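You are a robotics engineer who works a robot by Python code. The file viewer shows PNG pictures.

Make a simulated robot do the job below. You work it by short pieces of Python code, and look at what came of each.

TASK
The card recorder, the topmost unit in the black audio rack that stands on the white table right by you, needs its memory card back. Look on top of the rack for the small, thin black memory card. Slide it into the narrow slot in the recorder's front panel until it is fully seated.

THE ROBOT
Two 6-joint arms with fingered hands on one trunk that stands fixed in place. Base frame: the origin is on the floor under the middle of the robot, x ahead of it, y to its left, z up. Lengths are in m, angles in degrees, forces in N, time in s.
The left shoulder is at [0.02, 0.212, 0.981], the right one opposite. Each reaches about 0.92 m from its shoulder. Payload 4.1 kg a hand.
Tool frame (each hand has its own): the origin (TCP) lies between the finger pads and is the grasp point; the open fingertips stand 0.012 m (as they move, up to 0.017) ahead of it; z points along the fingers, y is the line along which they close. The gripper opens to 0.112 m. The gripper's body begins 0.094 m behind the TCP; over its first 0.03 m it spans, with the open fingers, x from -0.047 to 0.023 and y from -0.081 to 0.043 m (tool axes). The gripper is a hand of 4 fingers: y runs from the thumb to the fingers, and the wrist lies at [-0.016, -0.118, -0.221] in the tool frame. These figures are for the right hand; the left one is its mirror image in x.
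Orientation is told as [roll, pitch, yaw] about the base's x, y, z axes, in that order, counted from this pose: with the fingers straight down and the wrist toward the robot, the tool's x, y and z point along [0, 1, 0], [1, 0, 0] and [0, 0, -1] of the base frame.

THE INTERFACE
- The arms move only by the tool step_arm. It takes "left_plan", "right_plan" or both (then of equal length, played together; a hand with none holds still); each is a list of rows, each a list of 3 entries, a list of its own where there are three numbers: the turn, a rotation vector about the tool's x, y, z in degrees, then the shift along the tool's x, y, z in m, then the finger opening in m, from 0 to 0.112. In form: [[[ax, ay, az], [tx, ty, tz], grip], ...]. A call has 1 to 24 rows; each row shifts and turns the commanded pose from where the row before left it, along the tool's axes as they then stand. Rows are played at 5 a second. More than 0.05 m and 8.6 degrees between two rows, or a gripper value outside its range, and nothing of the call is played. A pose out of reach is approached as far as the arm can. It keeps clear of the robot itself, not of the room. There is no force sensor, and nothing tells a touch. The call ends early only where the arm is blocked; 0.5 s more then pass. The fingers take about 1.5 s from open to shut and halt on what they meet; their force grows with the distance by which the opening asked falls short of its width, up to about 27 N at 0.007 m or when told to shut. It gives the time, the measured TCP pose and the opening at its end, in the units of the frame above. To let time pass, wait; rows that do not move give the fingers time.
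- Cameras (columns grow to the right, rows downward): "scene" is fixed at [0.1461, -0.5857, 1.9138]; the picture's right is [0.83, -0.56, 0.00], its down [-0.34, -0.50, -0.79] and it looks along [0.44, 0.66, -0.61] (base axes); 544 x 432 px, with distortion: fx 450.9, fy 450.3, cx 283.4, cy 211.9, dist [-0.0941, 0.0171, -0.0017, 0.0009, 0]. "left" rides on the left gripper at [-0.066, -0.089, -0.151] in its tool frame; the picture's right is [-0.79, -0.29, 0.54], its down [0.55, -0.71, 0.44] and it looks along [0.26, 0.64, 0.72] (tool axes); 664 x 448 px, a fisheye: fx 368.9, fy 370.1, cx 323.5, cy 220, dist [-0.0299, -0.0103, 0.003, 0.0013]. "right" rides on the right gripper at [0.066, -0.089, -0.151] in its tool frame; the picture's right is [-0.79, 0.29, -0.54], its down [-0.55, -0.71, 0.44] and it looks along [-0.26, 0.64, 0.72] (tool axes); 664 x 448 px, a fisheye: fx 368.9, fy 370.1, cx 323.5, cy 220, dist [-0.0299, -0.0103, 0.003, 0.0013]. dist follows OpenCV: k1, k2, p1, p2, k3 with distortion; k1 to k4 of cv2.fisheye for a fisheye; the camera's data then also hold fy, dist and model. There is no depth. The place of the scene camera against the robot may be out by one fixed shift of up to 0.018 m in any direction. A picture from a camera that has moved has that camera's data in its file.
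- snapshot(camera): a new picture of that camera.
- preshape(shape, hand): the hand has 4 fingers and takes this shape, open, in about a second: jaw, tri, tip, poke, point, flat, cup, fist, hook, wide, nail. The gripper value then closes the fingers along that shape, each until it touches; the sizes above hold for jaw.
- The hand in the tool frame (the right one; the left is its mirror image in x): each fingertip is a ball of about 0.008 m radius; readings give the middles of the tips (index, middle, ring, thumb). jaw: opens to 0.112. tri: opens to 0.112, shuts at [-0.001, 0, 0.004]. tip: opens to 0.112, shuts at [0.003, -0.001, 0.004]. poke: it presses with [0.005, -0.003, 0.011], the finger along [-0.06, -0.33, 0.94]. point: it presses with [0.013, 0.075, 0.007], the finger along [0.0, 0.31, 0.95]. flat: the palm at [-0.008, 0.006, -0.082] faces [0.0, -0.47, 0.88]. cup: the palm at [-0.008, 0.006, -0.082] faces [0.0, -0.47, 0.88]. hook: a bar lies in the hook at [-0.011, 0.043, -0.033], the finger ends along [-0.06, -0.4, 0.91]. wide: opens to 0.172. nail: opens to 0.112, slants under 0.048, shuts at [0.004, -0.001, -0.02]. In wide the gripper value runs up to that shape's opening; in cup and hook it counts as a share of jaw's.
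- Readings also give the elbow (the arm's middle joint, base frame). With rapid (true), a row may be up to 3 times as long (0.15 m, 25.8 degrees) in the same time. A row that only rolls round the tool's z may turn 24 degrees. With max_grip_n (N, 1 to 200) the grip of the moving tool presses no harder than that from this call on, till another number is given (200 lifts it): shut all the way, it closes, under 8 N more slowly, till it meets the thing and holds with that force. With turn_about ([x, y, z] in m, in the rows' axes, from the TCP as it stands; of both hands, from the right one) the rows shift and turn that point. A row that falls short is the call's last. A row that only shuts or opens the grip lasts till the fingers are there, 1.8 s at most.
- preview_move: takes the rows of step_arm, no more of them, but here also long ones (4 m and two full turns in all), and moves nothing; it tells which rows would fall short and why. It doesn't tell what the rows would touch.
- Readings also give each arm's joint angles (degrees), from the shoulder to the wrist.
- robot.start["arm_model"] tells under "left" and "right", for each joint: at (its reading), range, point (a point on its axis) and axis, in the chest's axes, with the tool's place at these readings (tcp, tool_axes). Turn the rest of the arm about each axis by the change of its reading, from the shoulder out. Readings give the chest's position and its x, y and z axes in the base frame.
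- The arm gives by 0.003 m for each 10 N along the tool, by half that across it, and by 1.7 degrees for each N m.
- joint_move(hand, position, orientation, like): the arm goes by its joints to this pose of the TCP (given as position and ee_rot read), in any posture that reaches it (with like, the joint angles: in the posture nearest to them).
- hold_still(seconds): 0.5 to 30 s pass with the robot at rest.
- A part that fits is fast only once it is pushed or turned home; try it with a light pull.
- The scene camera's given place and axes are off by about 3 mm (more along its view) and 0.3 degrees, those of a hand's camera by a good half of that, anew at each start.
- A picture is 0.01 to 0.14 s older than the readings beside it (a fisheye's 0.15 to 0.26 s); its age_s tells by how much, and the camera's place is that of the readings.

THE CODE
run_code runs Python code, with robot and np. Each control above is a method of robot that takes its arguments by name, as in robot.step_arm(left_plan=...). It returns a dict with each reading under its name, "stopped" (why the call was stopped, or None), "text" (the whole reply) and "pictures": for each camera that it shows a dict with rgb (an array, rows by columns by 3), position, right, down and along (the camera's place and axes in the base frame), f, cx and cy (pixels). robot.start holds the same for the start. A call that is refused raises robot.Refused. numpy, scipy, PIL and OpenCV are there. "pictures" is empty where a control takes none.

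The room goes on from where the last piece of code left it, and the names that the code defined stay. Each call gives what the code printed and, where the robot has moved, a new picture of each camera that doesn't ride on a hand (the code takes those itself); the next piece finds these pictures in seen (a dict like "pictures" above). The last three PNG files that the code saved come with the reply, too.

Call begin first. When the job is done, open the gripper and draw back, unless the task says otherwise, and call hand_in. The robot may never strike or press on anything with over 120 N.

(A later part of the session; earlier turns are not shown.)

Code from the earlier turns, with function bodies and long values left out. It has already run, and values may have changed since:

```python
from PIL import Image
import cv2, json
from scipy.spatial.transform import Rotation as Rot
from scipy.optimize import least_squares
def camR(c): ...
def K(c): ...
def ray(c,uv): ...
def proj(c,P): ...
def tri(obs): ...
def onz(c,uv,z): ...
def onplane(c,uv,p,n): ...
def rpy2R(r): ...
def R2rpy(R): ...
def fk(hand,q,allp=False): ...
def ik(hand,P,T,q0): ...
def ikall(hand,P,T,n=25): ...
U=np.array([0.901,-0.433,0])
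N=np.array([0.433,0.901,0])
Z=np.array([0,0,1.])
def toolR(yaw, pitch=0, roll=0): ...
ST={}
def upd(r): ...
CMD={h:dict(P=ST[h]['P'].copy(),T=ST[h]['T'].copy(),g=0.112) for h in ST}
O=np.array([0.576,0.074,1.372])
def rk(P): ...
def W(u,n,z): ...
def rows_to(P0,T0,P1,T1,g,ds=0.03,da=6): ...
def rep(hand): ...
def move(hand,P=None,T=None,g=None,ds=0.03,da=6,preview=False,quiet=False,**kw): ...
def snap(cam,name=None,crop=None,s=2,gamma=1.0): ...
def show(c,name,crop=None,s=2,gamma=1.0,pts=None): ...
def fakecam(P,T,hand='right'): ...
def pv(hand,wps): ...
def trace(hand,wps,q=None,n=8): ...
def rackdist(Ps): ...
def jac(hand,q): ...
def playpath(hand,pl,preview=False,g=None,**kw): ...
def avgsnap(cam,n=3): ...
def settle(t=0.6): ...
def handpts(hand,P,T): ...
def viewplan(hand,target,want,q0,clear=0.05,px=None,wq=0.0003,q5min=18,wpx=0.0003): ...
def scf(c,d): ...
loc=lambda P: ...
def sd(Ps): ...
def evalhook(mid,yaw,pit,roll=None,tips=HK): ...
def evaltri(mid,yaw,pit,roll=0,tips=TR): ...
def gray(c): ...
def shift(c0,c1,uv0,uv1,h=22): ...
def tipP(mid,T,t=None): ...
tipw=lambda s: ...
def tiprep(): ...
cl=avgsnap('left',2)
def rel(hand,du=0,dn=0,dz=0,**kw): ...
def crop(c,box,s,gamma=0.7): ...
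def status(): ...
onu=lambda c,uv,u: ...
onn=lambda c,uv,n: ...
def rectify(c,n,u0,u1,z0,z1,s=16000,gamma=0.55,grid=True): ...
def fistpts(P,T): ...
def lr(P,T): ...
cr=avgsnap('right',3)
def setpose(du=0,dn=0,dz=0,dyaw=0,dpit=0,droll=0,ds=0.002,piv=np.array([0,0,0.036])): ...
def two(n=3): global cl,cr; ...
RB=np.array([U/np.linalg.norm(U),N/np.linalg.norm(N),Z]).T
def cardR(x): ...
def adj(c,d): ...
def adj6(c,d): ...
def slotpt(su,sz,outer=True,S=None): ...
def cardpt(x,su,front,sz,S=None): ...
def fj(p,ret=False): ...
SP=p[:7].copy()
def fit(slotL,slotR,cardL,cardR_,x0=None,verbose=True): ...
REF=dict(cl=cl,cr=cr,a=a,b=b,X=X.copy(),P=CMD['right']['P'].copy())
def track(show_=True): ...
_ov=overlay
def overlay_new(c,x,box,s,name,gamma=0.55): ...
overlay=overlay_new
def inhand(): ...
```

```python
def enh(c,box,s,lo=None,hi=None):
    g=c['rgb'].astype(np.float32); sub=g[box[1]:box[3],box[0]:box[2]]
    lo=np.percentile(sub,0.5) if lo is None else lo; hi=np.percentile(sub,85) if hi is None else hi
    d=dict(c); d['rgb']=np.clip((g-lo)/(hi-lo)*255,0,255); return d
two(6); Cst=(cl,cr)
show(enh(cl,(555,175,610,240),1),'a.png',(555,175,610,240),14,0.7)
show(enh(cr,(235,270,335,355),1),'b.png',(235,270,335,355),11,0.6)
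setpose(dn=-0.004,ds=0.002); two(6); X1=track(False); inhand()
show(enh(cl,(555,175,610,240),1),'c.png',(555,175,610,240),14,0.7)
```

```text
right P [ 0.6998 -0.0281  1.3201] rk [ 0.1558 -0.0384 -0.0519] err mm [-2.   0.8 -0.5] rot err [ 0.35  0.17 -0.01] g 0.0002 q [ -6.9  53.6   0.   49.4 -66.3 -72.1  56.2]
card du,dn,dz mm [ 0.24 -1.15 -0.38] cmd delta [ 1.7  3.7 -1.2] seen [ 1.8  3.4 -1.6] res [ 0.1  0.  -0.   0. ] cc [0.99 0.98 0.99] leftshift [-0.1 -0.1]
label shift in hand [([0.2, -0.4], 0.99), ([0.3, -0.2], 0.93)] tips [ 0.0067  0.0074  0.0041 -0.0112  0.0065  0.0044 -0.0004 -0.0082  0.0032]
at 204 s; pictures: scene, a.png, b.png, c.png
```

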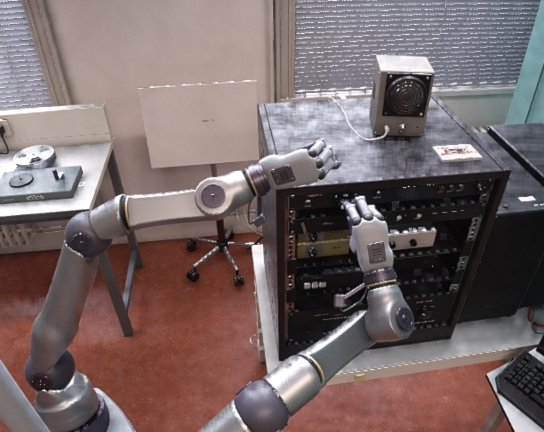

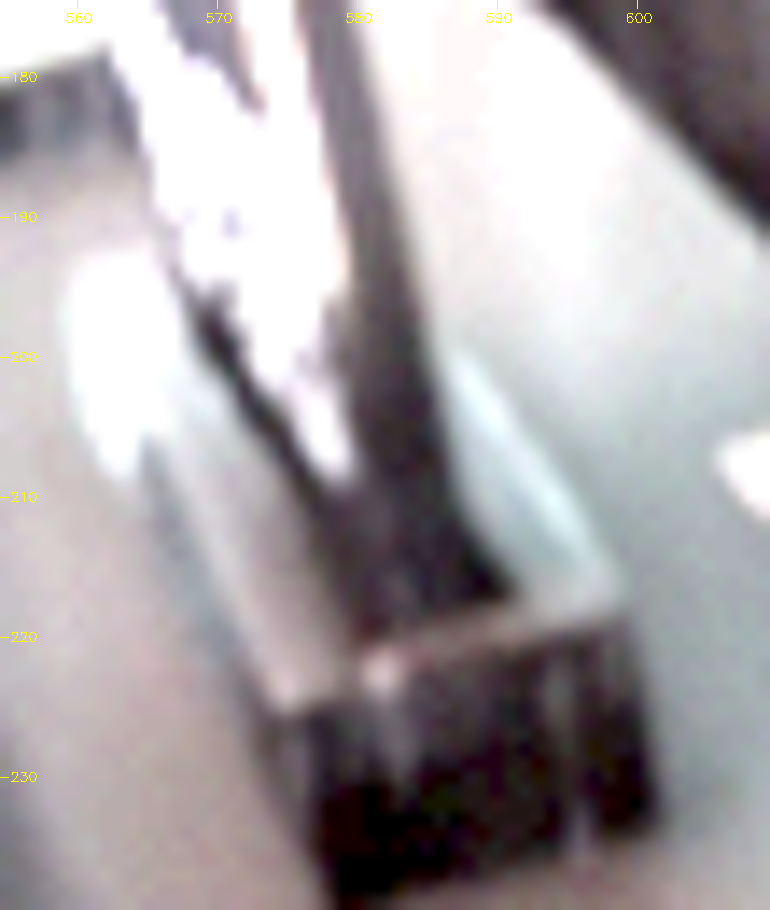

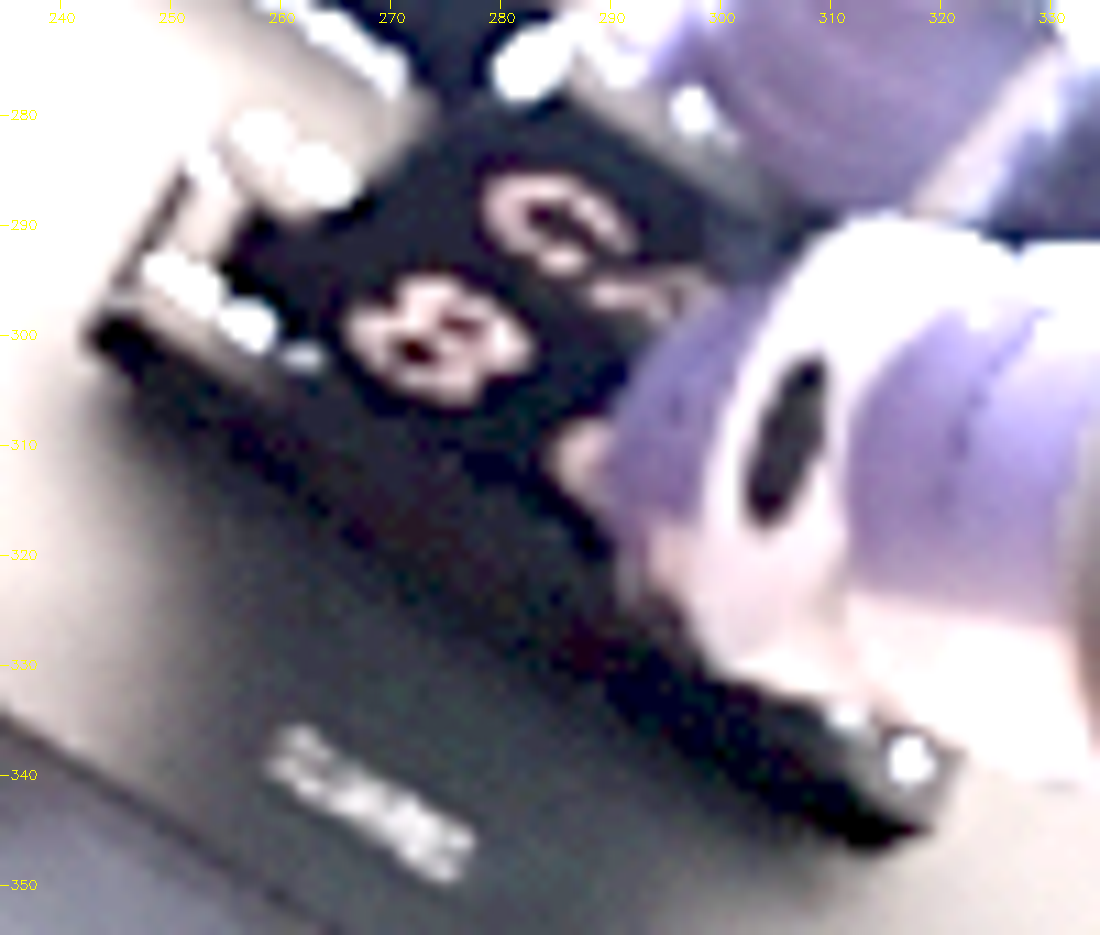

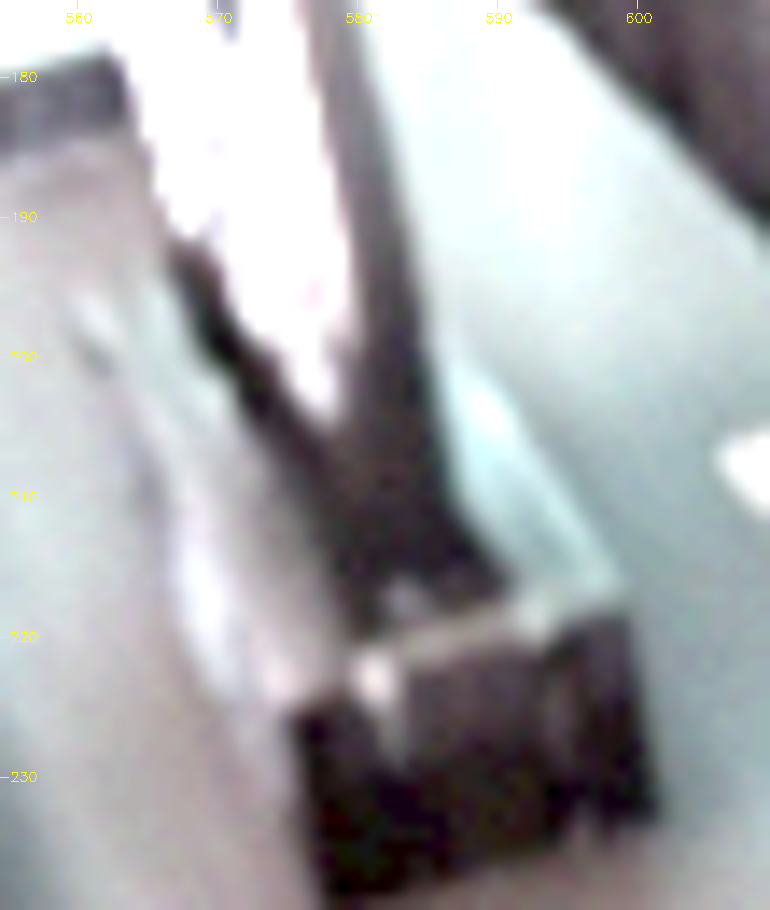

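```python
def rectu(c,u,n0,n1,z0,z1,s=20000,gamma=0.5,lines=()):
    ns=np.arange(n0,n1,1/s); zs=np.arange(z1,z0,-1/s); nn,zz=np.meshgrid(ns,zs)
    P=O+u*U+nn[...,None]*N+zz[...,None]*Z
    m=proj(c,P.reshape(-1,3)).reshape(P.shape[0],P.shape[1],2).astype(np.float32)
    a=(255*(c['rgb']/255.)**gamma).astype(np.uint8)
    im=cv2.remap(a,m[...,0],m[...,1],cv2.INTER_CUBIC)
    for n in np.arange(np.ceil(n0*200)/200,n1,0.005):
        X_=int((n-n0)*s); cv2.line(im,(X_,0),(X_,8),(255,255,0),1); cv2.putText(im,'%d'%round(n*1000),(X_-12,22),0,0.4,(255,255,0),1)
    for z in lines:
        Y=int((z1-z)*s)
        for x in range(0,im.shape[1],40): cv2.line(im,(x,Y),(x+8,Y),(255,255,0),1)
    return im
def withrgb(a,c): a=dict(a); a['rgb']=c['rgb']; return a
a_=withrgb(REF['a'],cl)
ls=(SP[2]+SP[6],SP[2],SP[2]-SP[6])
Image.fromarray(np.vstack([rectu(a_,SP[0]+0.0215,-0.045,0.015,-0.064,-0.042,lines=ls),rectu(a_,SP[0]-0.0215,-0.045,0.015,-0.064,-0.042,lines=ls)])).save('a.png')
```

```text
at 204 s; pictures: a.png
```

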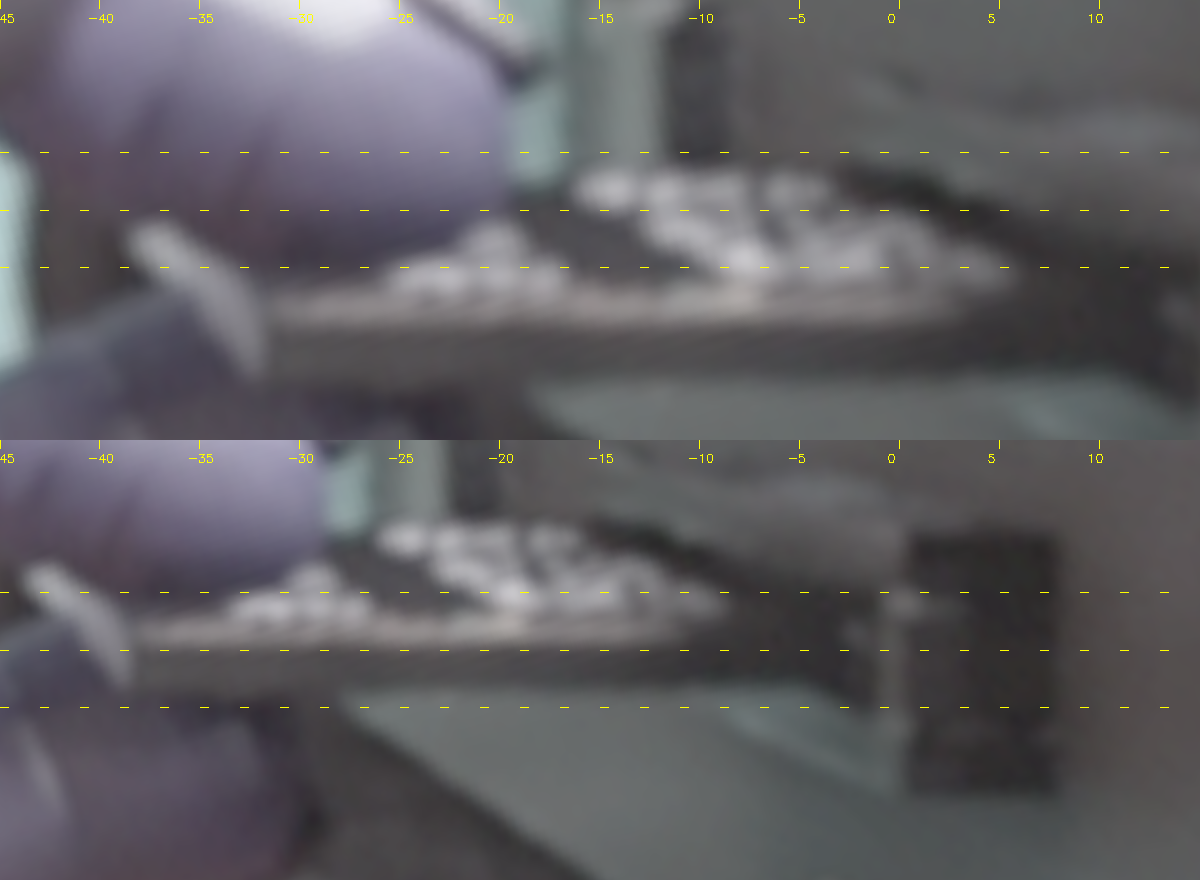

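```python
REF['T']=CMD['right']['T'].copy()
piv=np.array([0,0,0.036])
def track(show_=True):
    X0=REF['X']; a0,b0=REF['a'],REF['b']; c=CMD['right']; dR=c['T']@REF['T'].T
    c0w=W(*SP[:3])+RB@X0[:3]
    d0=RB.T@((c['P']+c['T']@piv)-(REF['P']+REF['T']@piv))
    mv=lambda p,d: dR@(p-c0w)+c0w+RB@d
    def bcam(d):
        b=dict(b0); b['position']=mv(b0['position'],d)
        for k in ('right','down','along'): b[k]=dR@b0[k]
        return b
    pc=cardpt(X0,-0.6,0,1)+0.007*N; pl=onplane(b0,(266,348),W(0,0.0055,0),N)
    s0=proj(a0,slotpt(-1,-1))+[-8,14]; sm,c0=shift(REF['cl'],cl,s0,s0,h=12); ds=sm-s0
    m1,c1=shift(REF['cl'],cl,proj(a0,pc),proj(a0,mv(pc,d0)),h=13); m1=m1-ds
    m2,c2=shift(REF['cr'],cr,proj(b0,pl),proj(bcam(d0),pl),h=13)
    r=least_squares(lambda d:np.r_[proj(a0,mv(pc,d))-m1,proj(bcam(d),pl)-m2],d0,x_scale=1e-3); d=r.x
    X1=X0.copy(); X1[:3]+=d; X1[3:6]=Rot.from_matrix(RB.T@dR@cardR(X0)).as_euler('zxy',degrees=True)
    print('card du,dn,dz mm',np.round(X1[:3]*1000,2),np.round(X1[3:6],1),'cmd delta',np.round(d0*1000,1),'seen',np.round(d*1000,1),'res',np.round(r.fun,1),'cc',np.round([c0,c1,c2],2),'leftshift',np.round(ds,1))
    if show_:
        overlay(a0,X1,(540,125,615,250),8,'a.png',0.4); overlay(bcam(d),X1,(225,260,335,365),9,'b.png',0.4)
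    return X1
setpose(dn=-0.002); setpose(du=-0.0009,dyaw=-2.5,droll=0.8); two(4); X1=track(); inhand()
```

```text
right P [ 0.7006 -0.0304  1.3191] rk [ 0.1575 -0.0401 -0.0529] err mm [-0.3  0.4 -1.5] rot err [ 0.24  0.01 -0.11] g 0.0002 q [ -6.7  53.6   0.   49.4 -66.4 -72.2  56.3]
right P [ 0.6979 -0.0296  1.3197] rk [ 0.1547 -0.0406 -0.0523] err mm [-0.8  0.1 -0.9] rot err [ 0.14  0.41 -0.12] g 0.0002 q [ -7.4  49.7   0.   57.3 -63.8 -71.   51.2]
card du,dn,dz mm [ 0.17 -3.76 -0.42] [-3.1  0.4  1.4] cmd delta [ 0.8  1.7 -1.2] seen [ 1.7  0.8 -1.6] res [ 0.1  0.  -0.1  0.1] cc [0.98 0.95 0.99] leftshift [-0.1 -0.5]
label shift in hand [([-0.5, 0.6], 0.97), ([0.1, -0.1], 0.9)] tips [ 0.0067  0.0074  0.0041 -0.0112  0.006   0.0039  0.     -0.0092  0.0038]
at 207 s; pictures: scene, a.png, b.png
```

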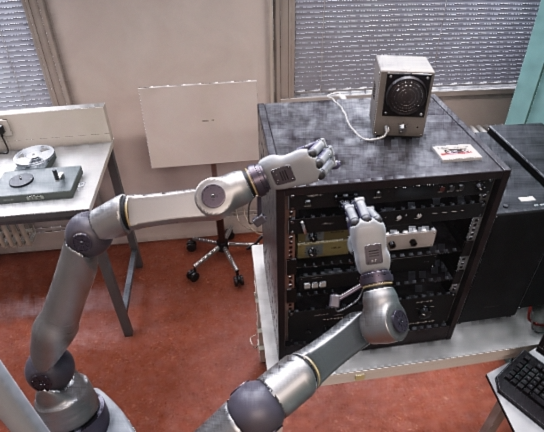

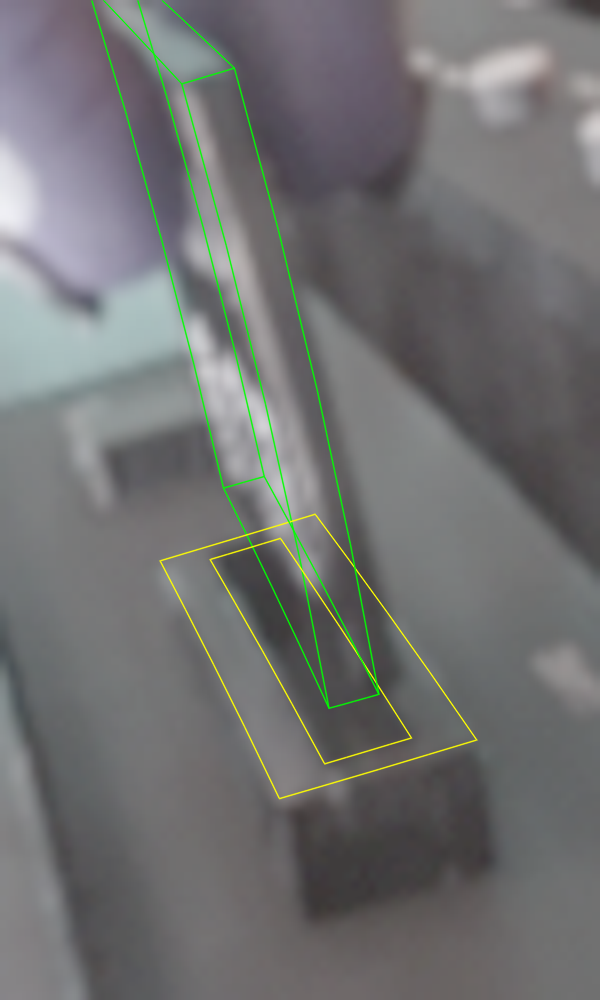

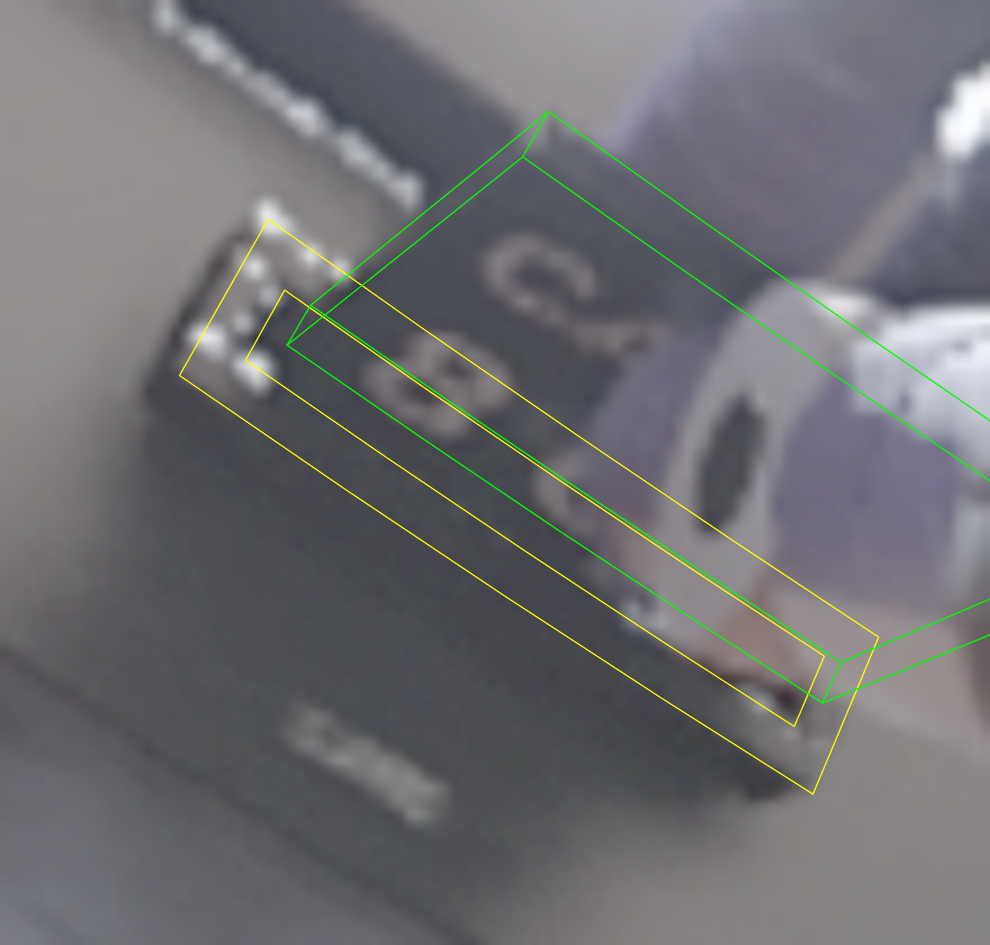

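```python
def side(name='a.png'):
    a0=REF['a']; s0=proj(a0,slotpt(-1,-1))+[-8,14]; sm,c0=shift(REF['cl'],cl,s0,s0,h=12); ds=sm-s0
    a_=withrgb(a0,cl); a_['cx']+=ds[0]; a_['cy']+=ds[1]
    Image.fromarray(np.vstack([rectu(a_,SP[0]+0.0215,-0.048,0.012,-0.062,-0.044,lines=ls),rectu(a_,SP[0]-0.0215,-0.048,0.012,-0.062,-0.044,lines=ls)])).save(name)
settle(1.5); two(4); side(); inhand()
show(enh(cr,(235,270,335,355),1),'b.png',(235,270,335,355),11,0.6)
```

```text
label shift in hand [([-0.8, 0.2], 0.98), ([-0.1, -0.3], 0.93)] tips [ 0.0067  0.0074  0.0041 -0.0112  0.006   0.0039  0.     -0.0092  0.0038]
at 208 s; pictures: scene, a.png, b.png
```

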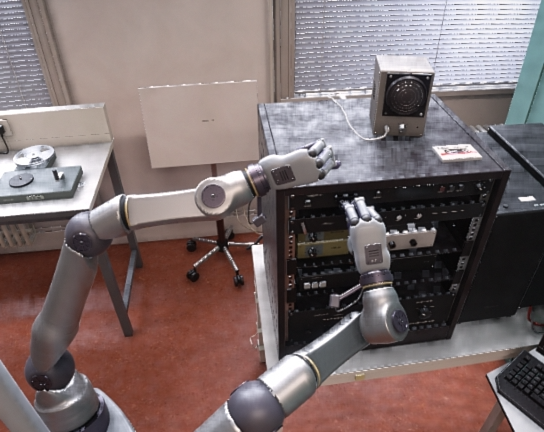

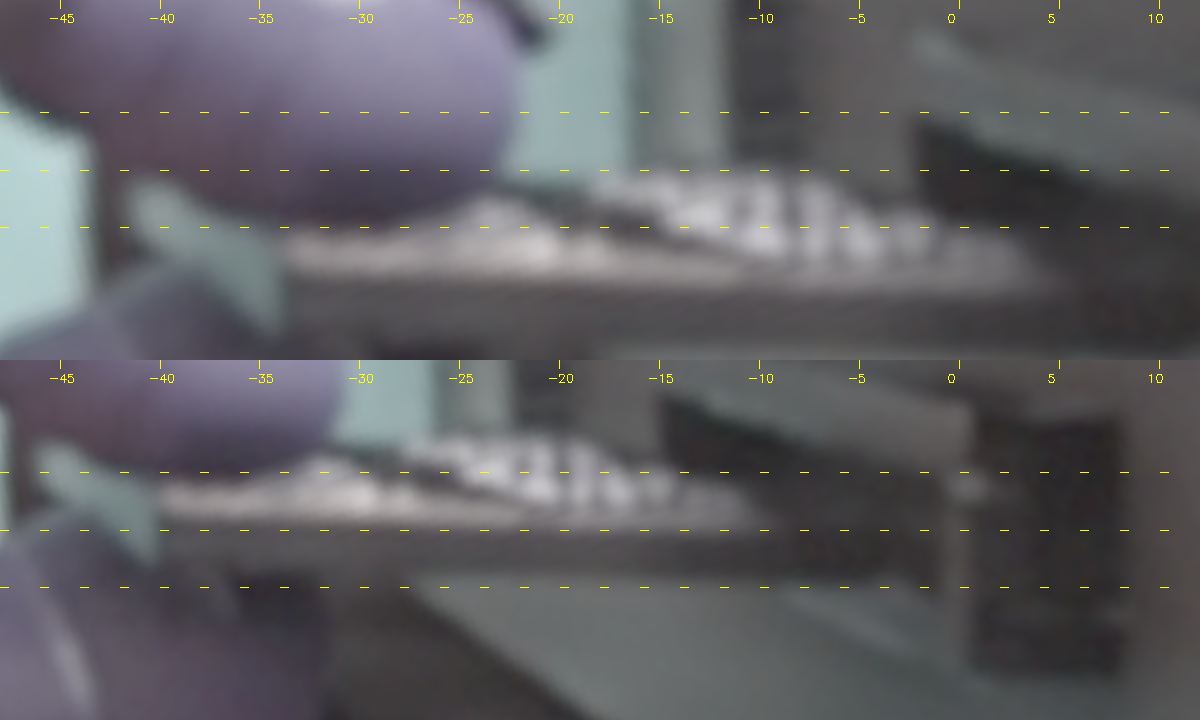

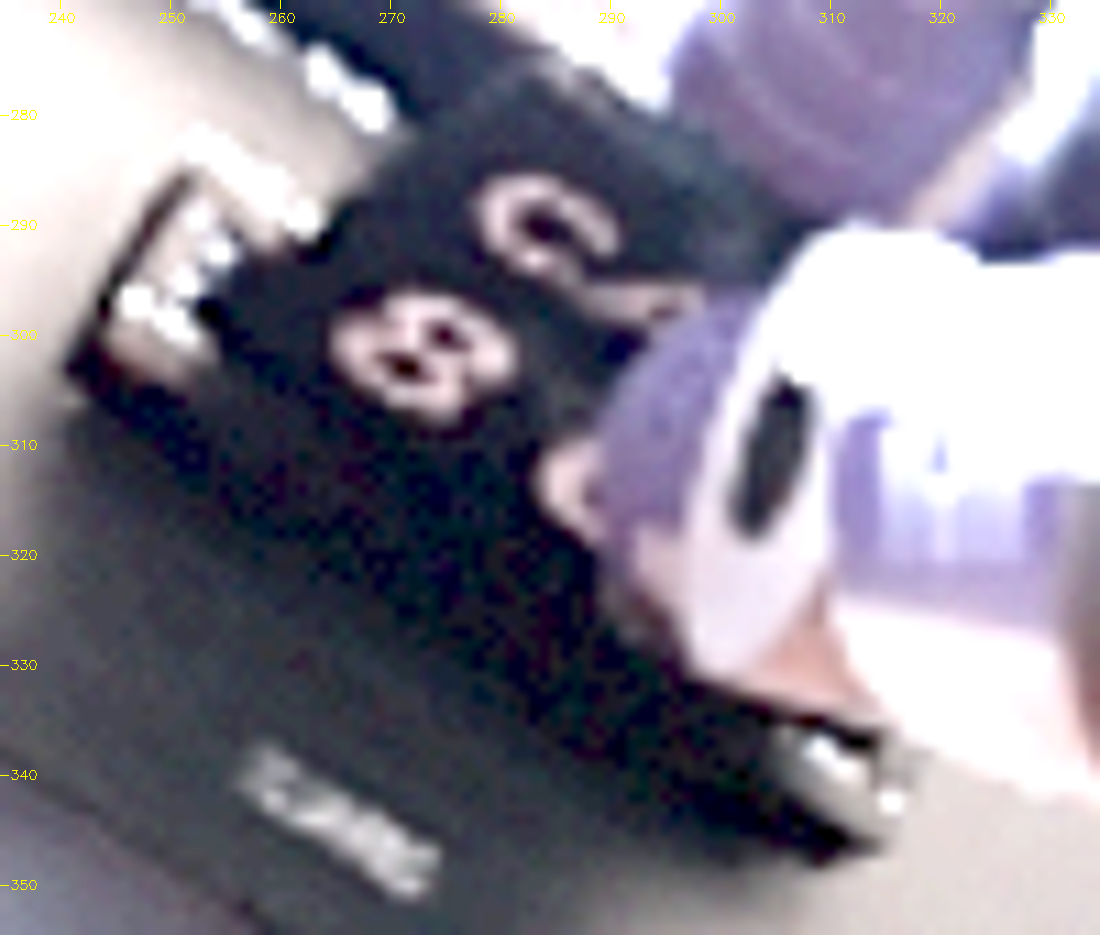

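```python
setpose(du=-0.0005,dz=0.0012,droll=-1.4,dn=0.001); two(4); X1=track(False); inhand(); side()
show(enh(cr,(235,270,335,355),1),'b.png',(235,270,335,355),11,0.6)
```

```text
right P [ 0.6981 -0.0285  1.32  ] rk [ 0.1544 -0.0395 -0.052 ] err mm [-0.6  0.1 -1.8] rot err [ 0.19 -0.09  0.09] g 0.0002 q [ -7.4  50.5   0.   55.6 -64.4 -71.6  50.9]
card du,dn,dz mm [-0.77 -2.91  0.66] [-3.1  0.4  0. ] cmd delta [0.3 2.7 0. ] seen [ 0.7  1.6 -0.5] res [ 0.1  0.  -0.1  0.1] cc [0.99 0.97 0.99] leftshift [-0.1 -0.3]
label shift in hand [([-0.8, 0.2], 0.98), ([-0.2, -0.3], 0.93)] tips [ 0.0067  0.0074  0.0041 -0.0112  0.006   0.0039  0.     -0.0092  0.0038]
at 209 s; pictures: scene, a.png, b.png
```

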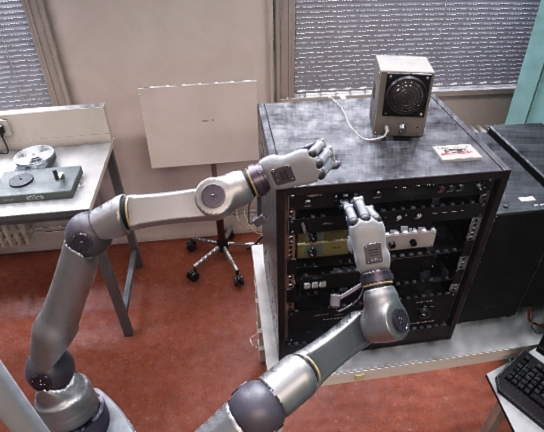

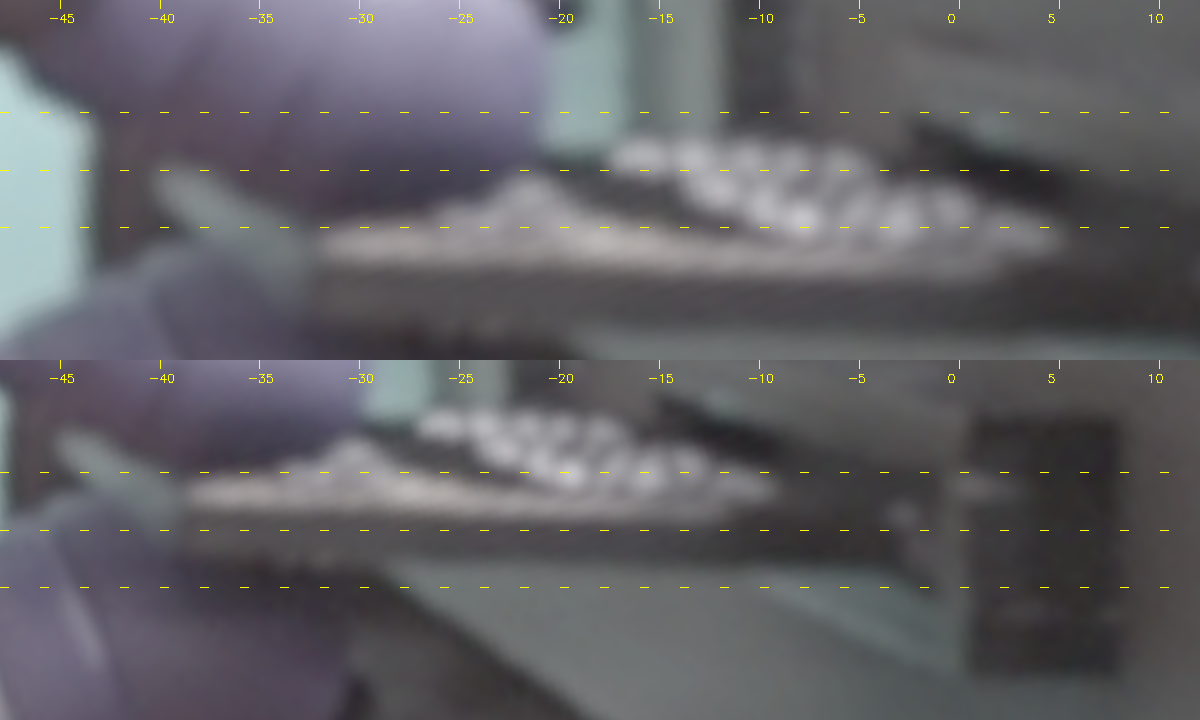

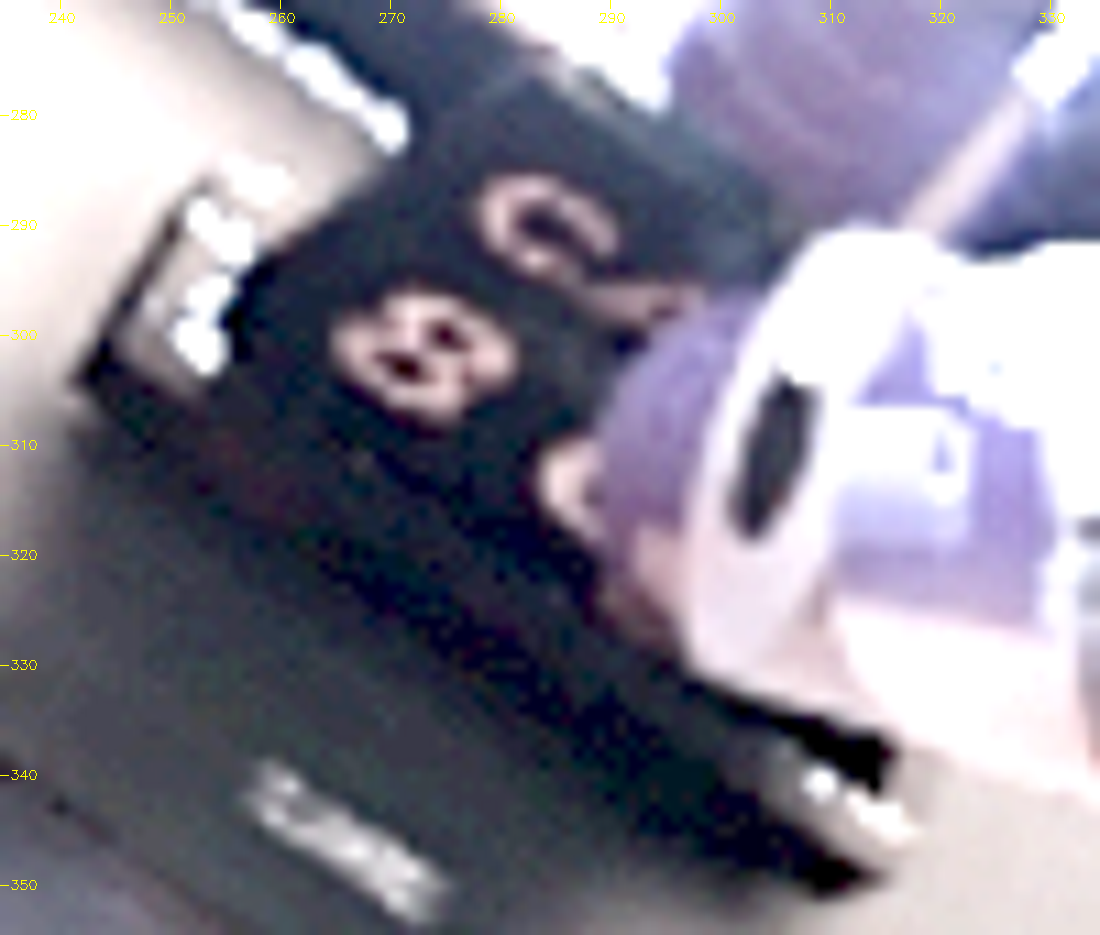

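```python
setpose(du=0.0003,dn=0.0035,ds=0.002); two(4); X1=track(False); inhand(); side()
show(enh(cr,(235,270,335,355),1),'b.png',(235,270,335,355),11,0.6)
```

```text
right P [ 0.6991 -0.0252  1.3196] rk [ 0.1539 -0.0361 -0.0524] err mm [-1.4  0.4 -2.2] rot err [ 0.3   0.08 -0.11] g 0.0002 q [ -7.6  51.    0.   54.8 -64.4 -71.2  51.2]
card du,dn,dz mm [-0.39  0.25  0.87] [-3.1  0.4  0. ] cmd delta [0.6 6.2 0. ] seen [ 1.1  4.8 -0.3] res [ 0.1  0.  -0.   0.1] cc [0.96 0.95 0.98] leftshift [-0.4 -0.6]
label shift in hand [([0.3, 0.6], 0.98), ([0.2, 0.1], 0.86)] tips [ 0.0067  0.0074  0.0041 -0.0104  0.006   0.0046  0.     -0.0092  0.0038]
at 211 s; pictures: scene, a.png, b.png
```

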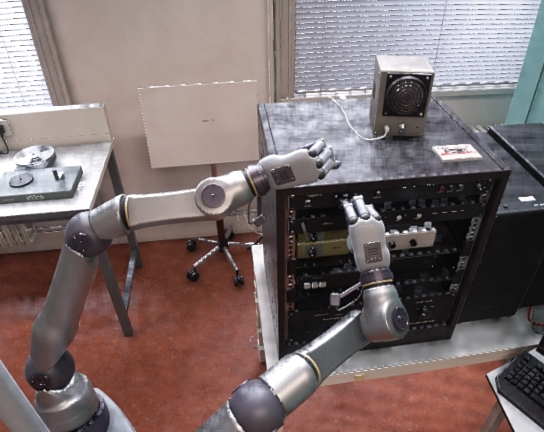

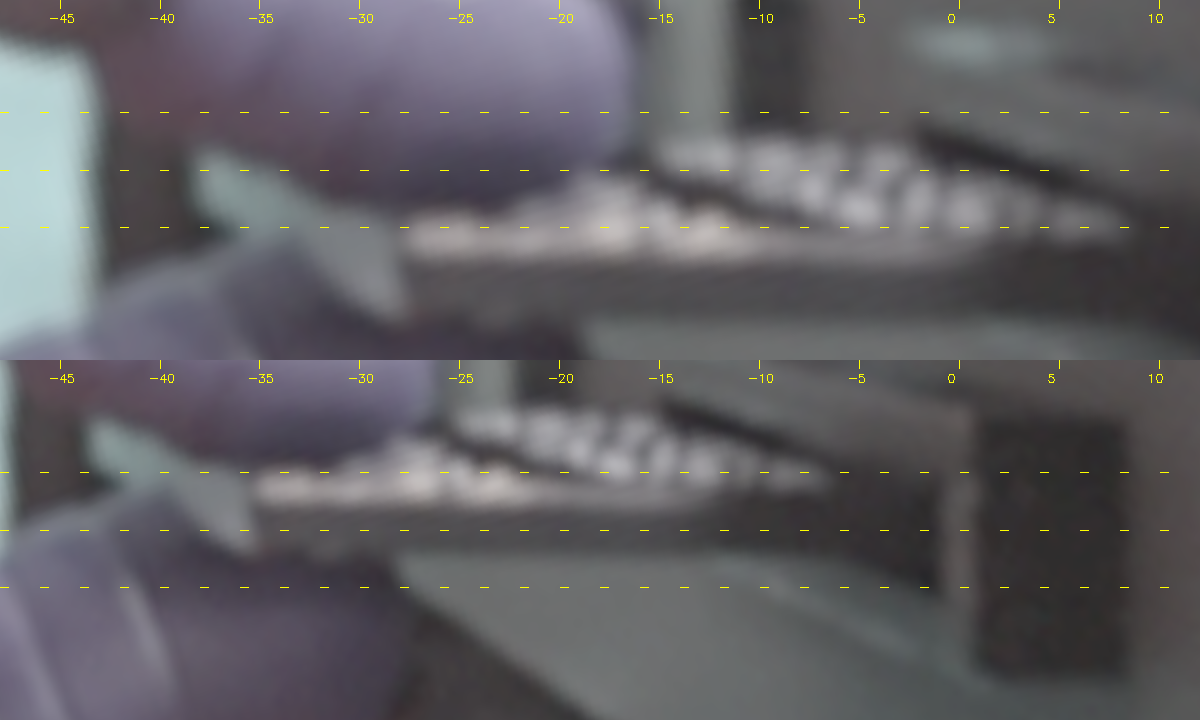

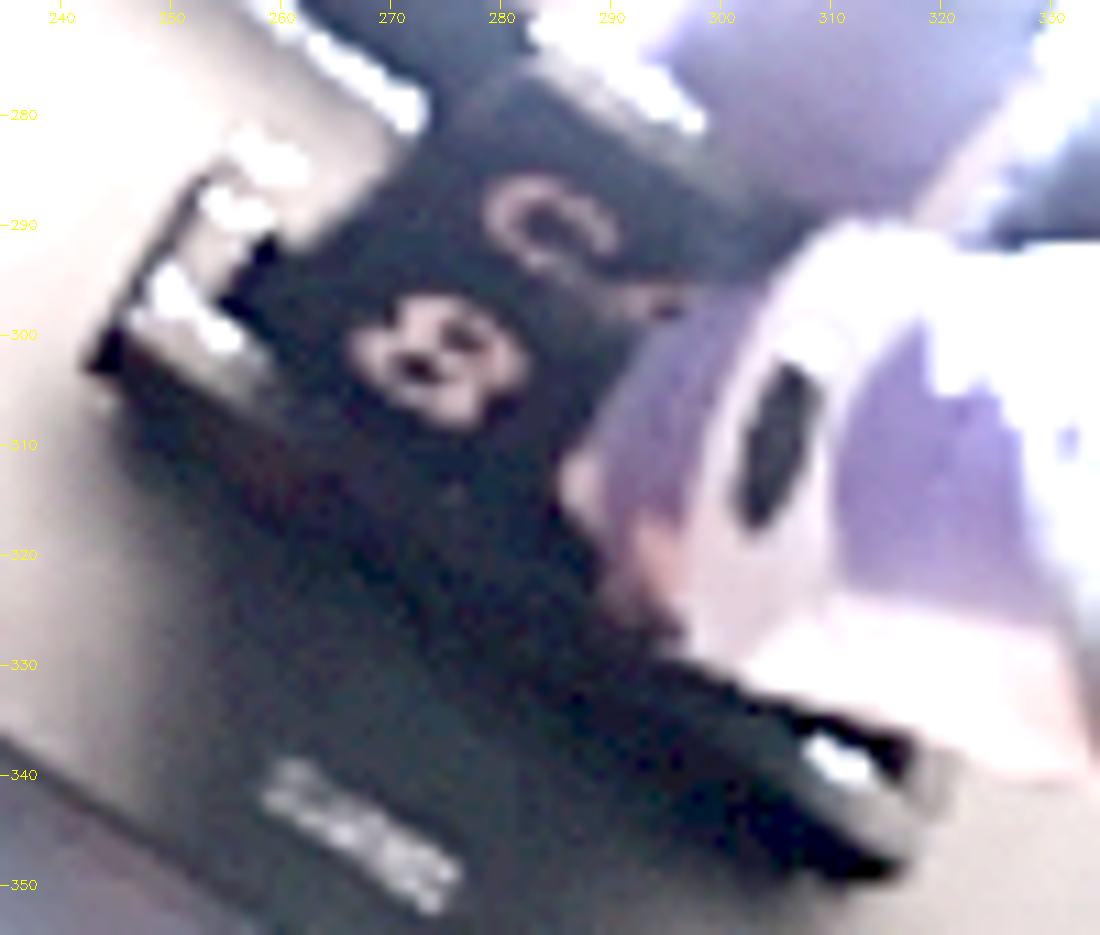

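```python
setpose(dn=0.0025,dz=-0.0003,ds=0.0013); two(4); X1=track(False); inhand(); side()
show(enh(cr,(235,270,335,355),1),'b.png',(235,270,335,355),11,0.6)
```

```text
right P [ 0.6998 -0.0253  1.3207] rk [ 0.1545 -0.0359 -0.0513] err mm [-1.8 -2.  -0.8] rot err [ 0.31 -0.04 -0.01] g 0.0002 q [ -7.8  51.3   0.   54.3 -64.4 -71.   51.2]
card du,dn,dz mm [-0.32  1.86  0.86] [-3.1  0.4  0. ] cmd delta [ 0.6  8.7 -0.3] seen [ 1.2  6.4 -0.3] res [ 0.3  0.  -0.2  0.2] cc [0.95 0.95 0.98] leftshift [0.1 0. ]
label shift in hand [([1.1, 0.2], 0.96), ([0.2, -0.0], 0.86)] tips [ 0.0067  0.0074  0.0041 -0.0104  0.006   0.0046  0.     -0.0092  0.0038]
at 212 s; pictures: scene, a.png, b.png
```

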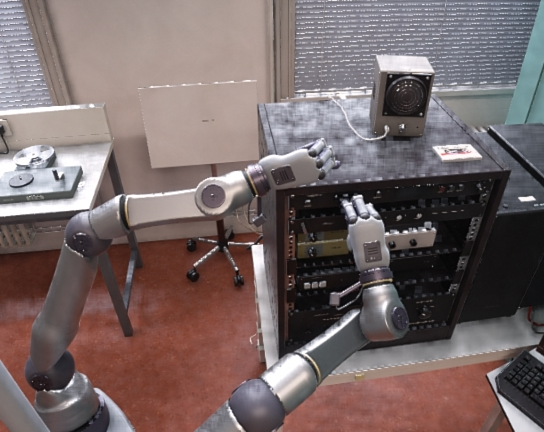

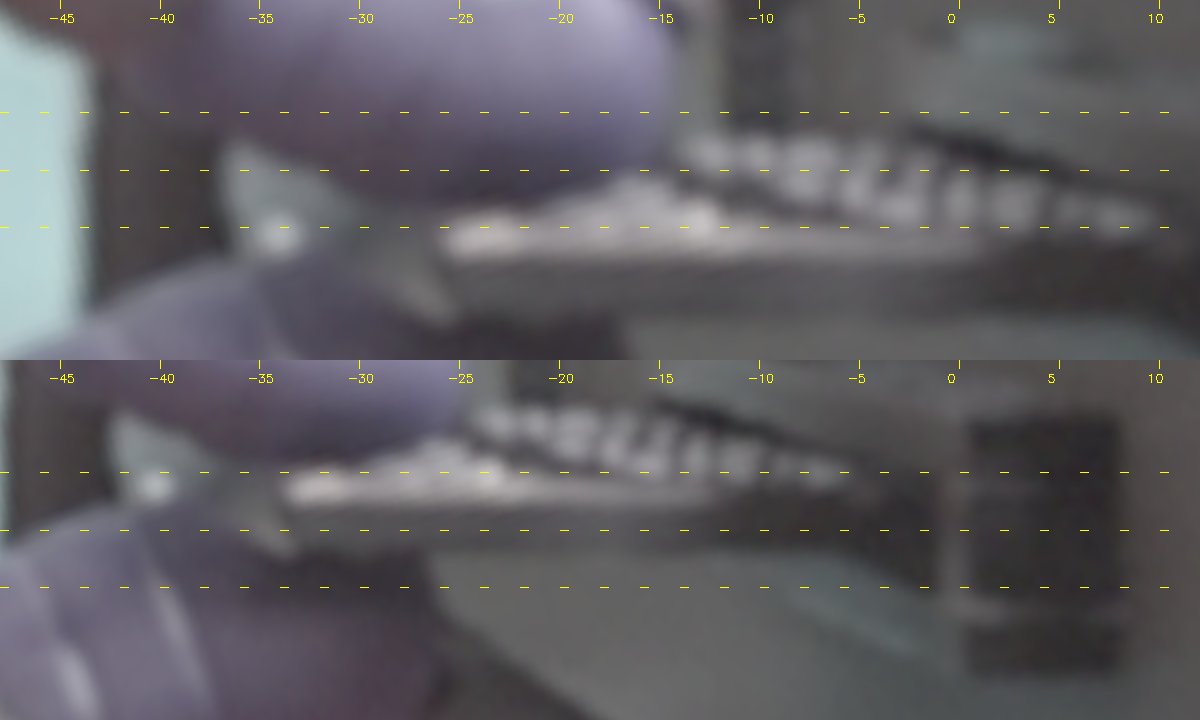

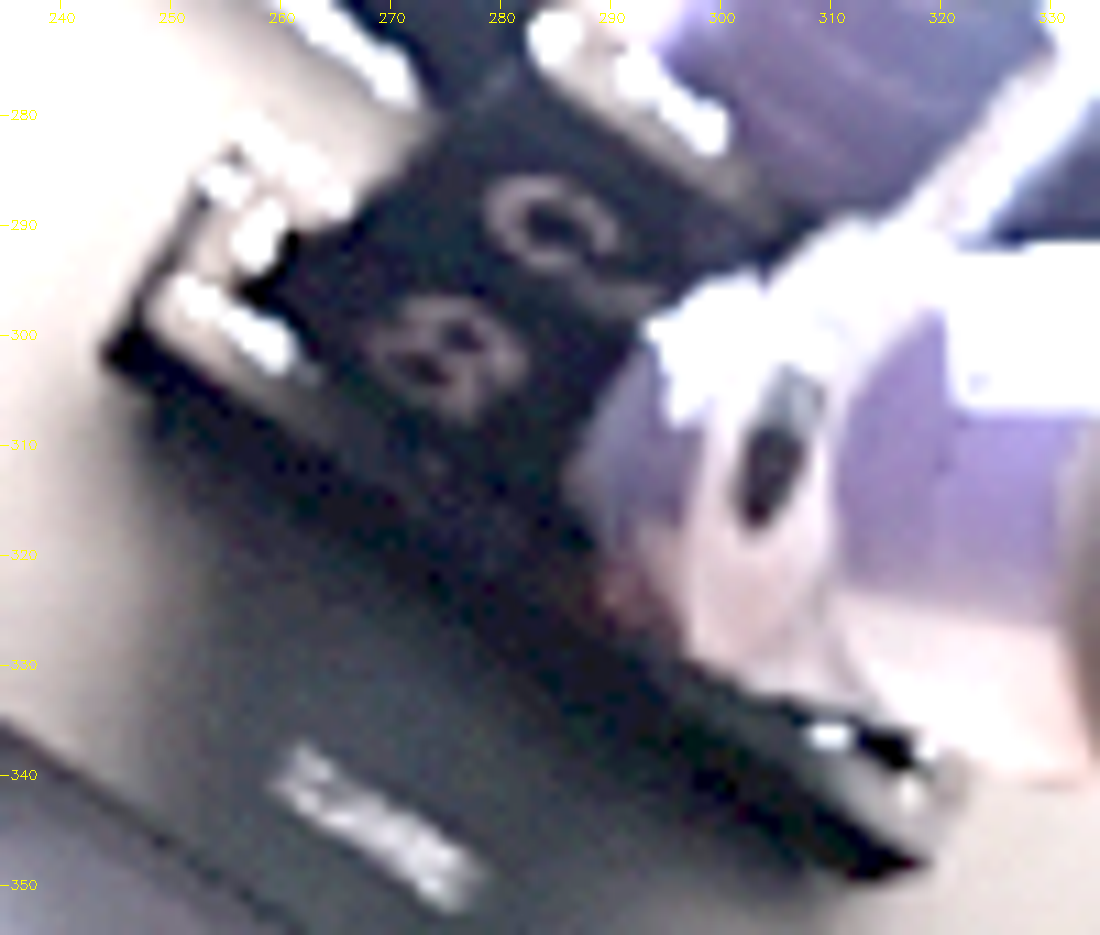

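```python
setpose(dyaw=3.0,du=0.0008,dn=0.001,ds=0.001); two(4); X1=track(False); inhand(); side()
show(enh(cr,(235,270,335,355),1),'b.png',(235,270,335,355),11,0.6)
```

```text
right P [ 0.703  -0.0235  1.3228] rk [ 0.1566 -0.0329 -0.0492] err mm [-1.4  0.   1.3] rot err [ 0.36 -0.05  0.1 ] g 0.0005 q [ -7.1  56.2   0.   44.1 -67.4 -71.7  58.7]
card du,dn,dz mm [0.12 2.76 0.97] [-0.1  0.4  0. ] cmd delta [ 1.4  9.7 -0.3] seen [ 1.6  7.3 -0.2] res [ 0.6  0.1 -0.5  0.5] cc [0.94 0.96 0.98] leftshift [0.5 0.3]
label shift in hand [([0.6, -0.8], 0.98), ([1.0, -0.9], 0.91)] tips [ 0.0067  0.0074  0.0041 -0.0111  0.0063  0.0027  0.0005 -0.0076  0.0027]
at 214 s; pictures: scene, a.png, b.png
```

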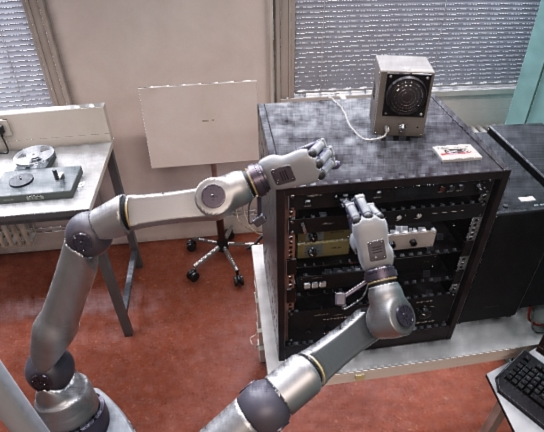

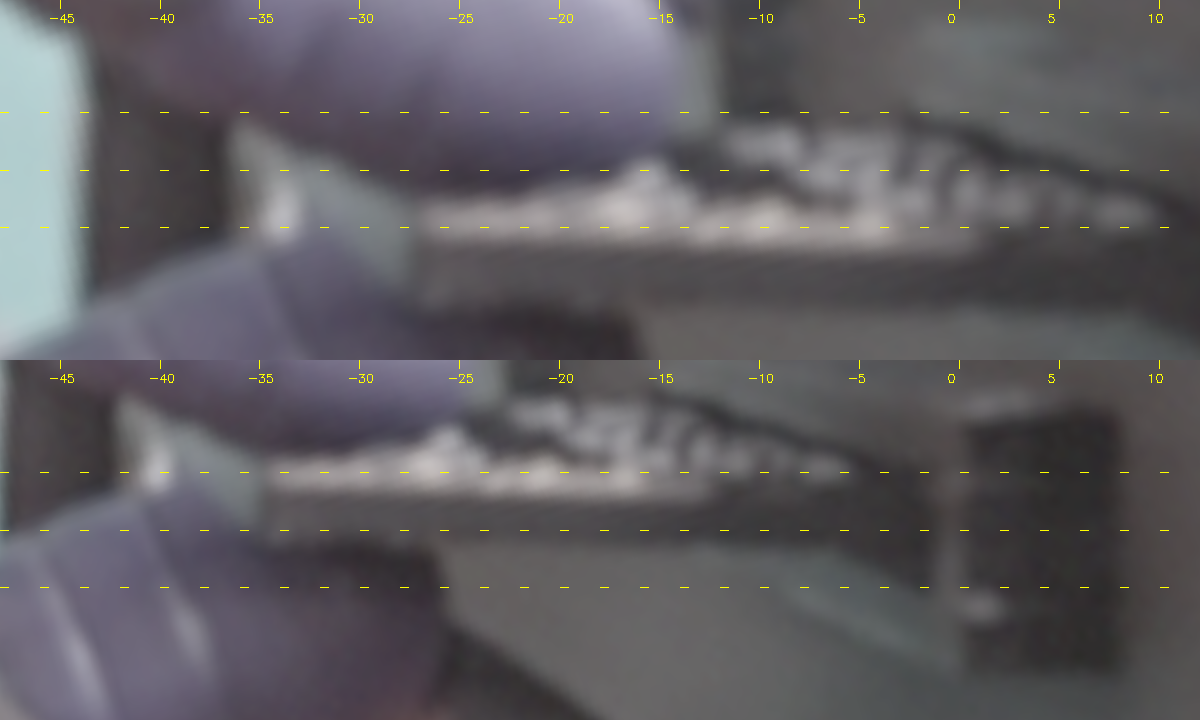

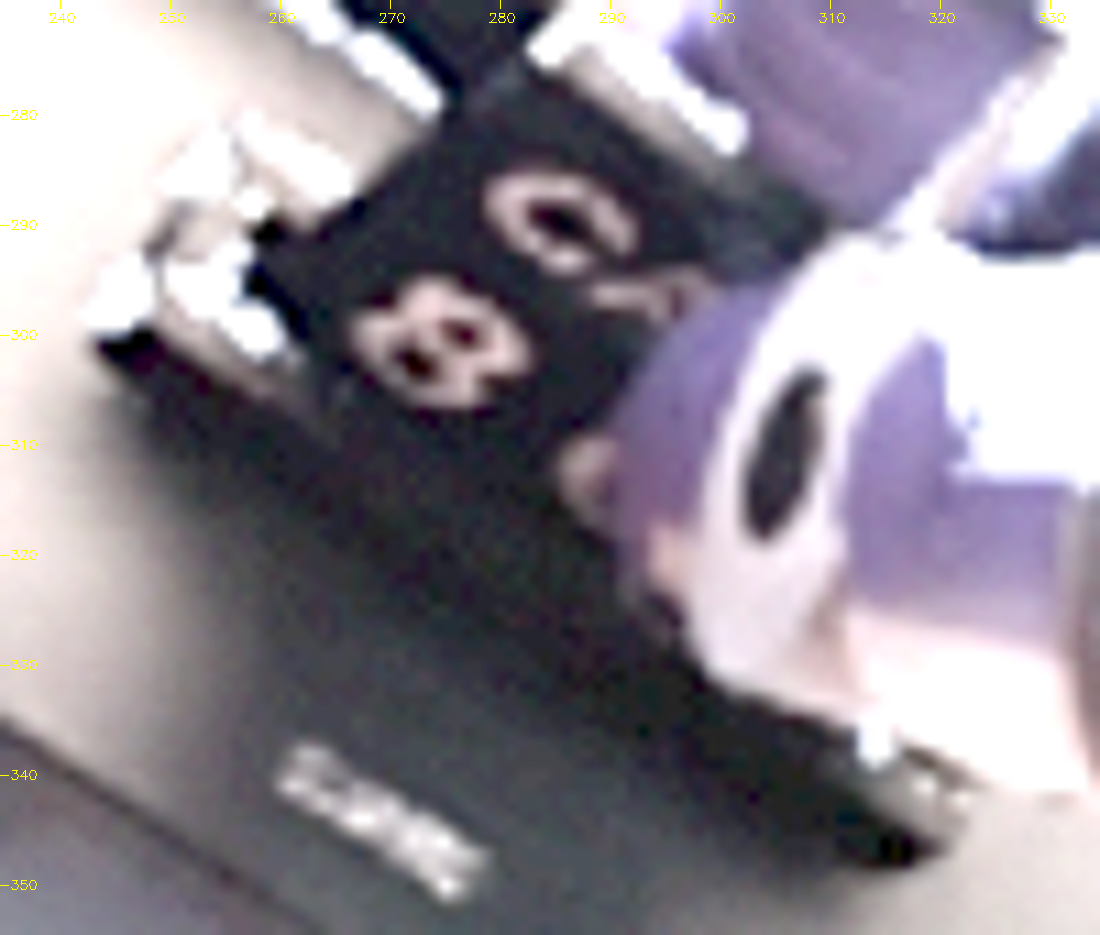

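```python
setpose(dz=-0.001,ds=0.001); setpose(dn=0.003,ds=0.001); two(4); X1=track(False); inhand(); side()
show(enh(cr,(235,270,335,355),1),'b.png',(235,270,335,355),11,0.6)
```

```text
right P [ 0.703  -0.0235  1.3228] rk [ 0.1566 -0.0329 -0.0492] err mm [-1.4  0.   2.3] rot err [ 0.36 -0.05  0.1 ] g 0.0005 q [ -7.1  56.2   0.   44.1 -67.4 -71.7  58.7]
right P [ 0.7026 -0.0213  1.3203] rk [ 0.1553 -0.031  -0.0517] err mm [-3.1 -0.5 -0.2] rot err [ 0.39 -0.06 -0.1 ] g 0.0 q [ -7.2  56.5   0.   43.6 -67.4 -71.4  58.7]
card du,dn,dz mm [-0.07  5.02  0.65] [-0.1  0.4  0. ] cmd delta [ 1.4 12.7 -1.3] seen [ 1.4  9.6 -0.5] res [ 0.3  0.  -0.2  0.2] cc [0.96 0.94 0.98] leftshift [-0.2 -0.3]
label shift in hand [([0.6, -0.2], 0.95), ([0.8, -0.4], 0.92)] tips [ 0.0067  0.0074  0.0041 -0.0109  0.0055  0.004   0.0004 -0.0095  0.0024]
at 217 s; pictures: scene, a.png, b.png
```

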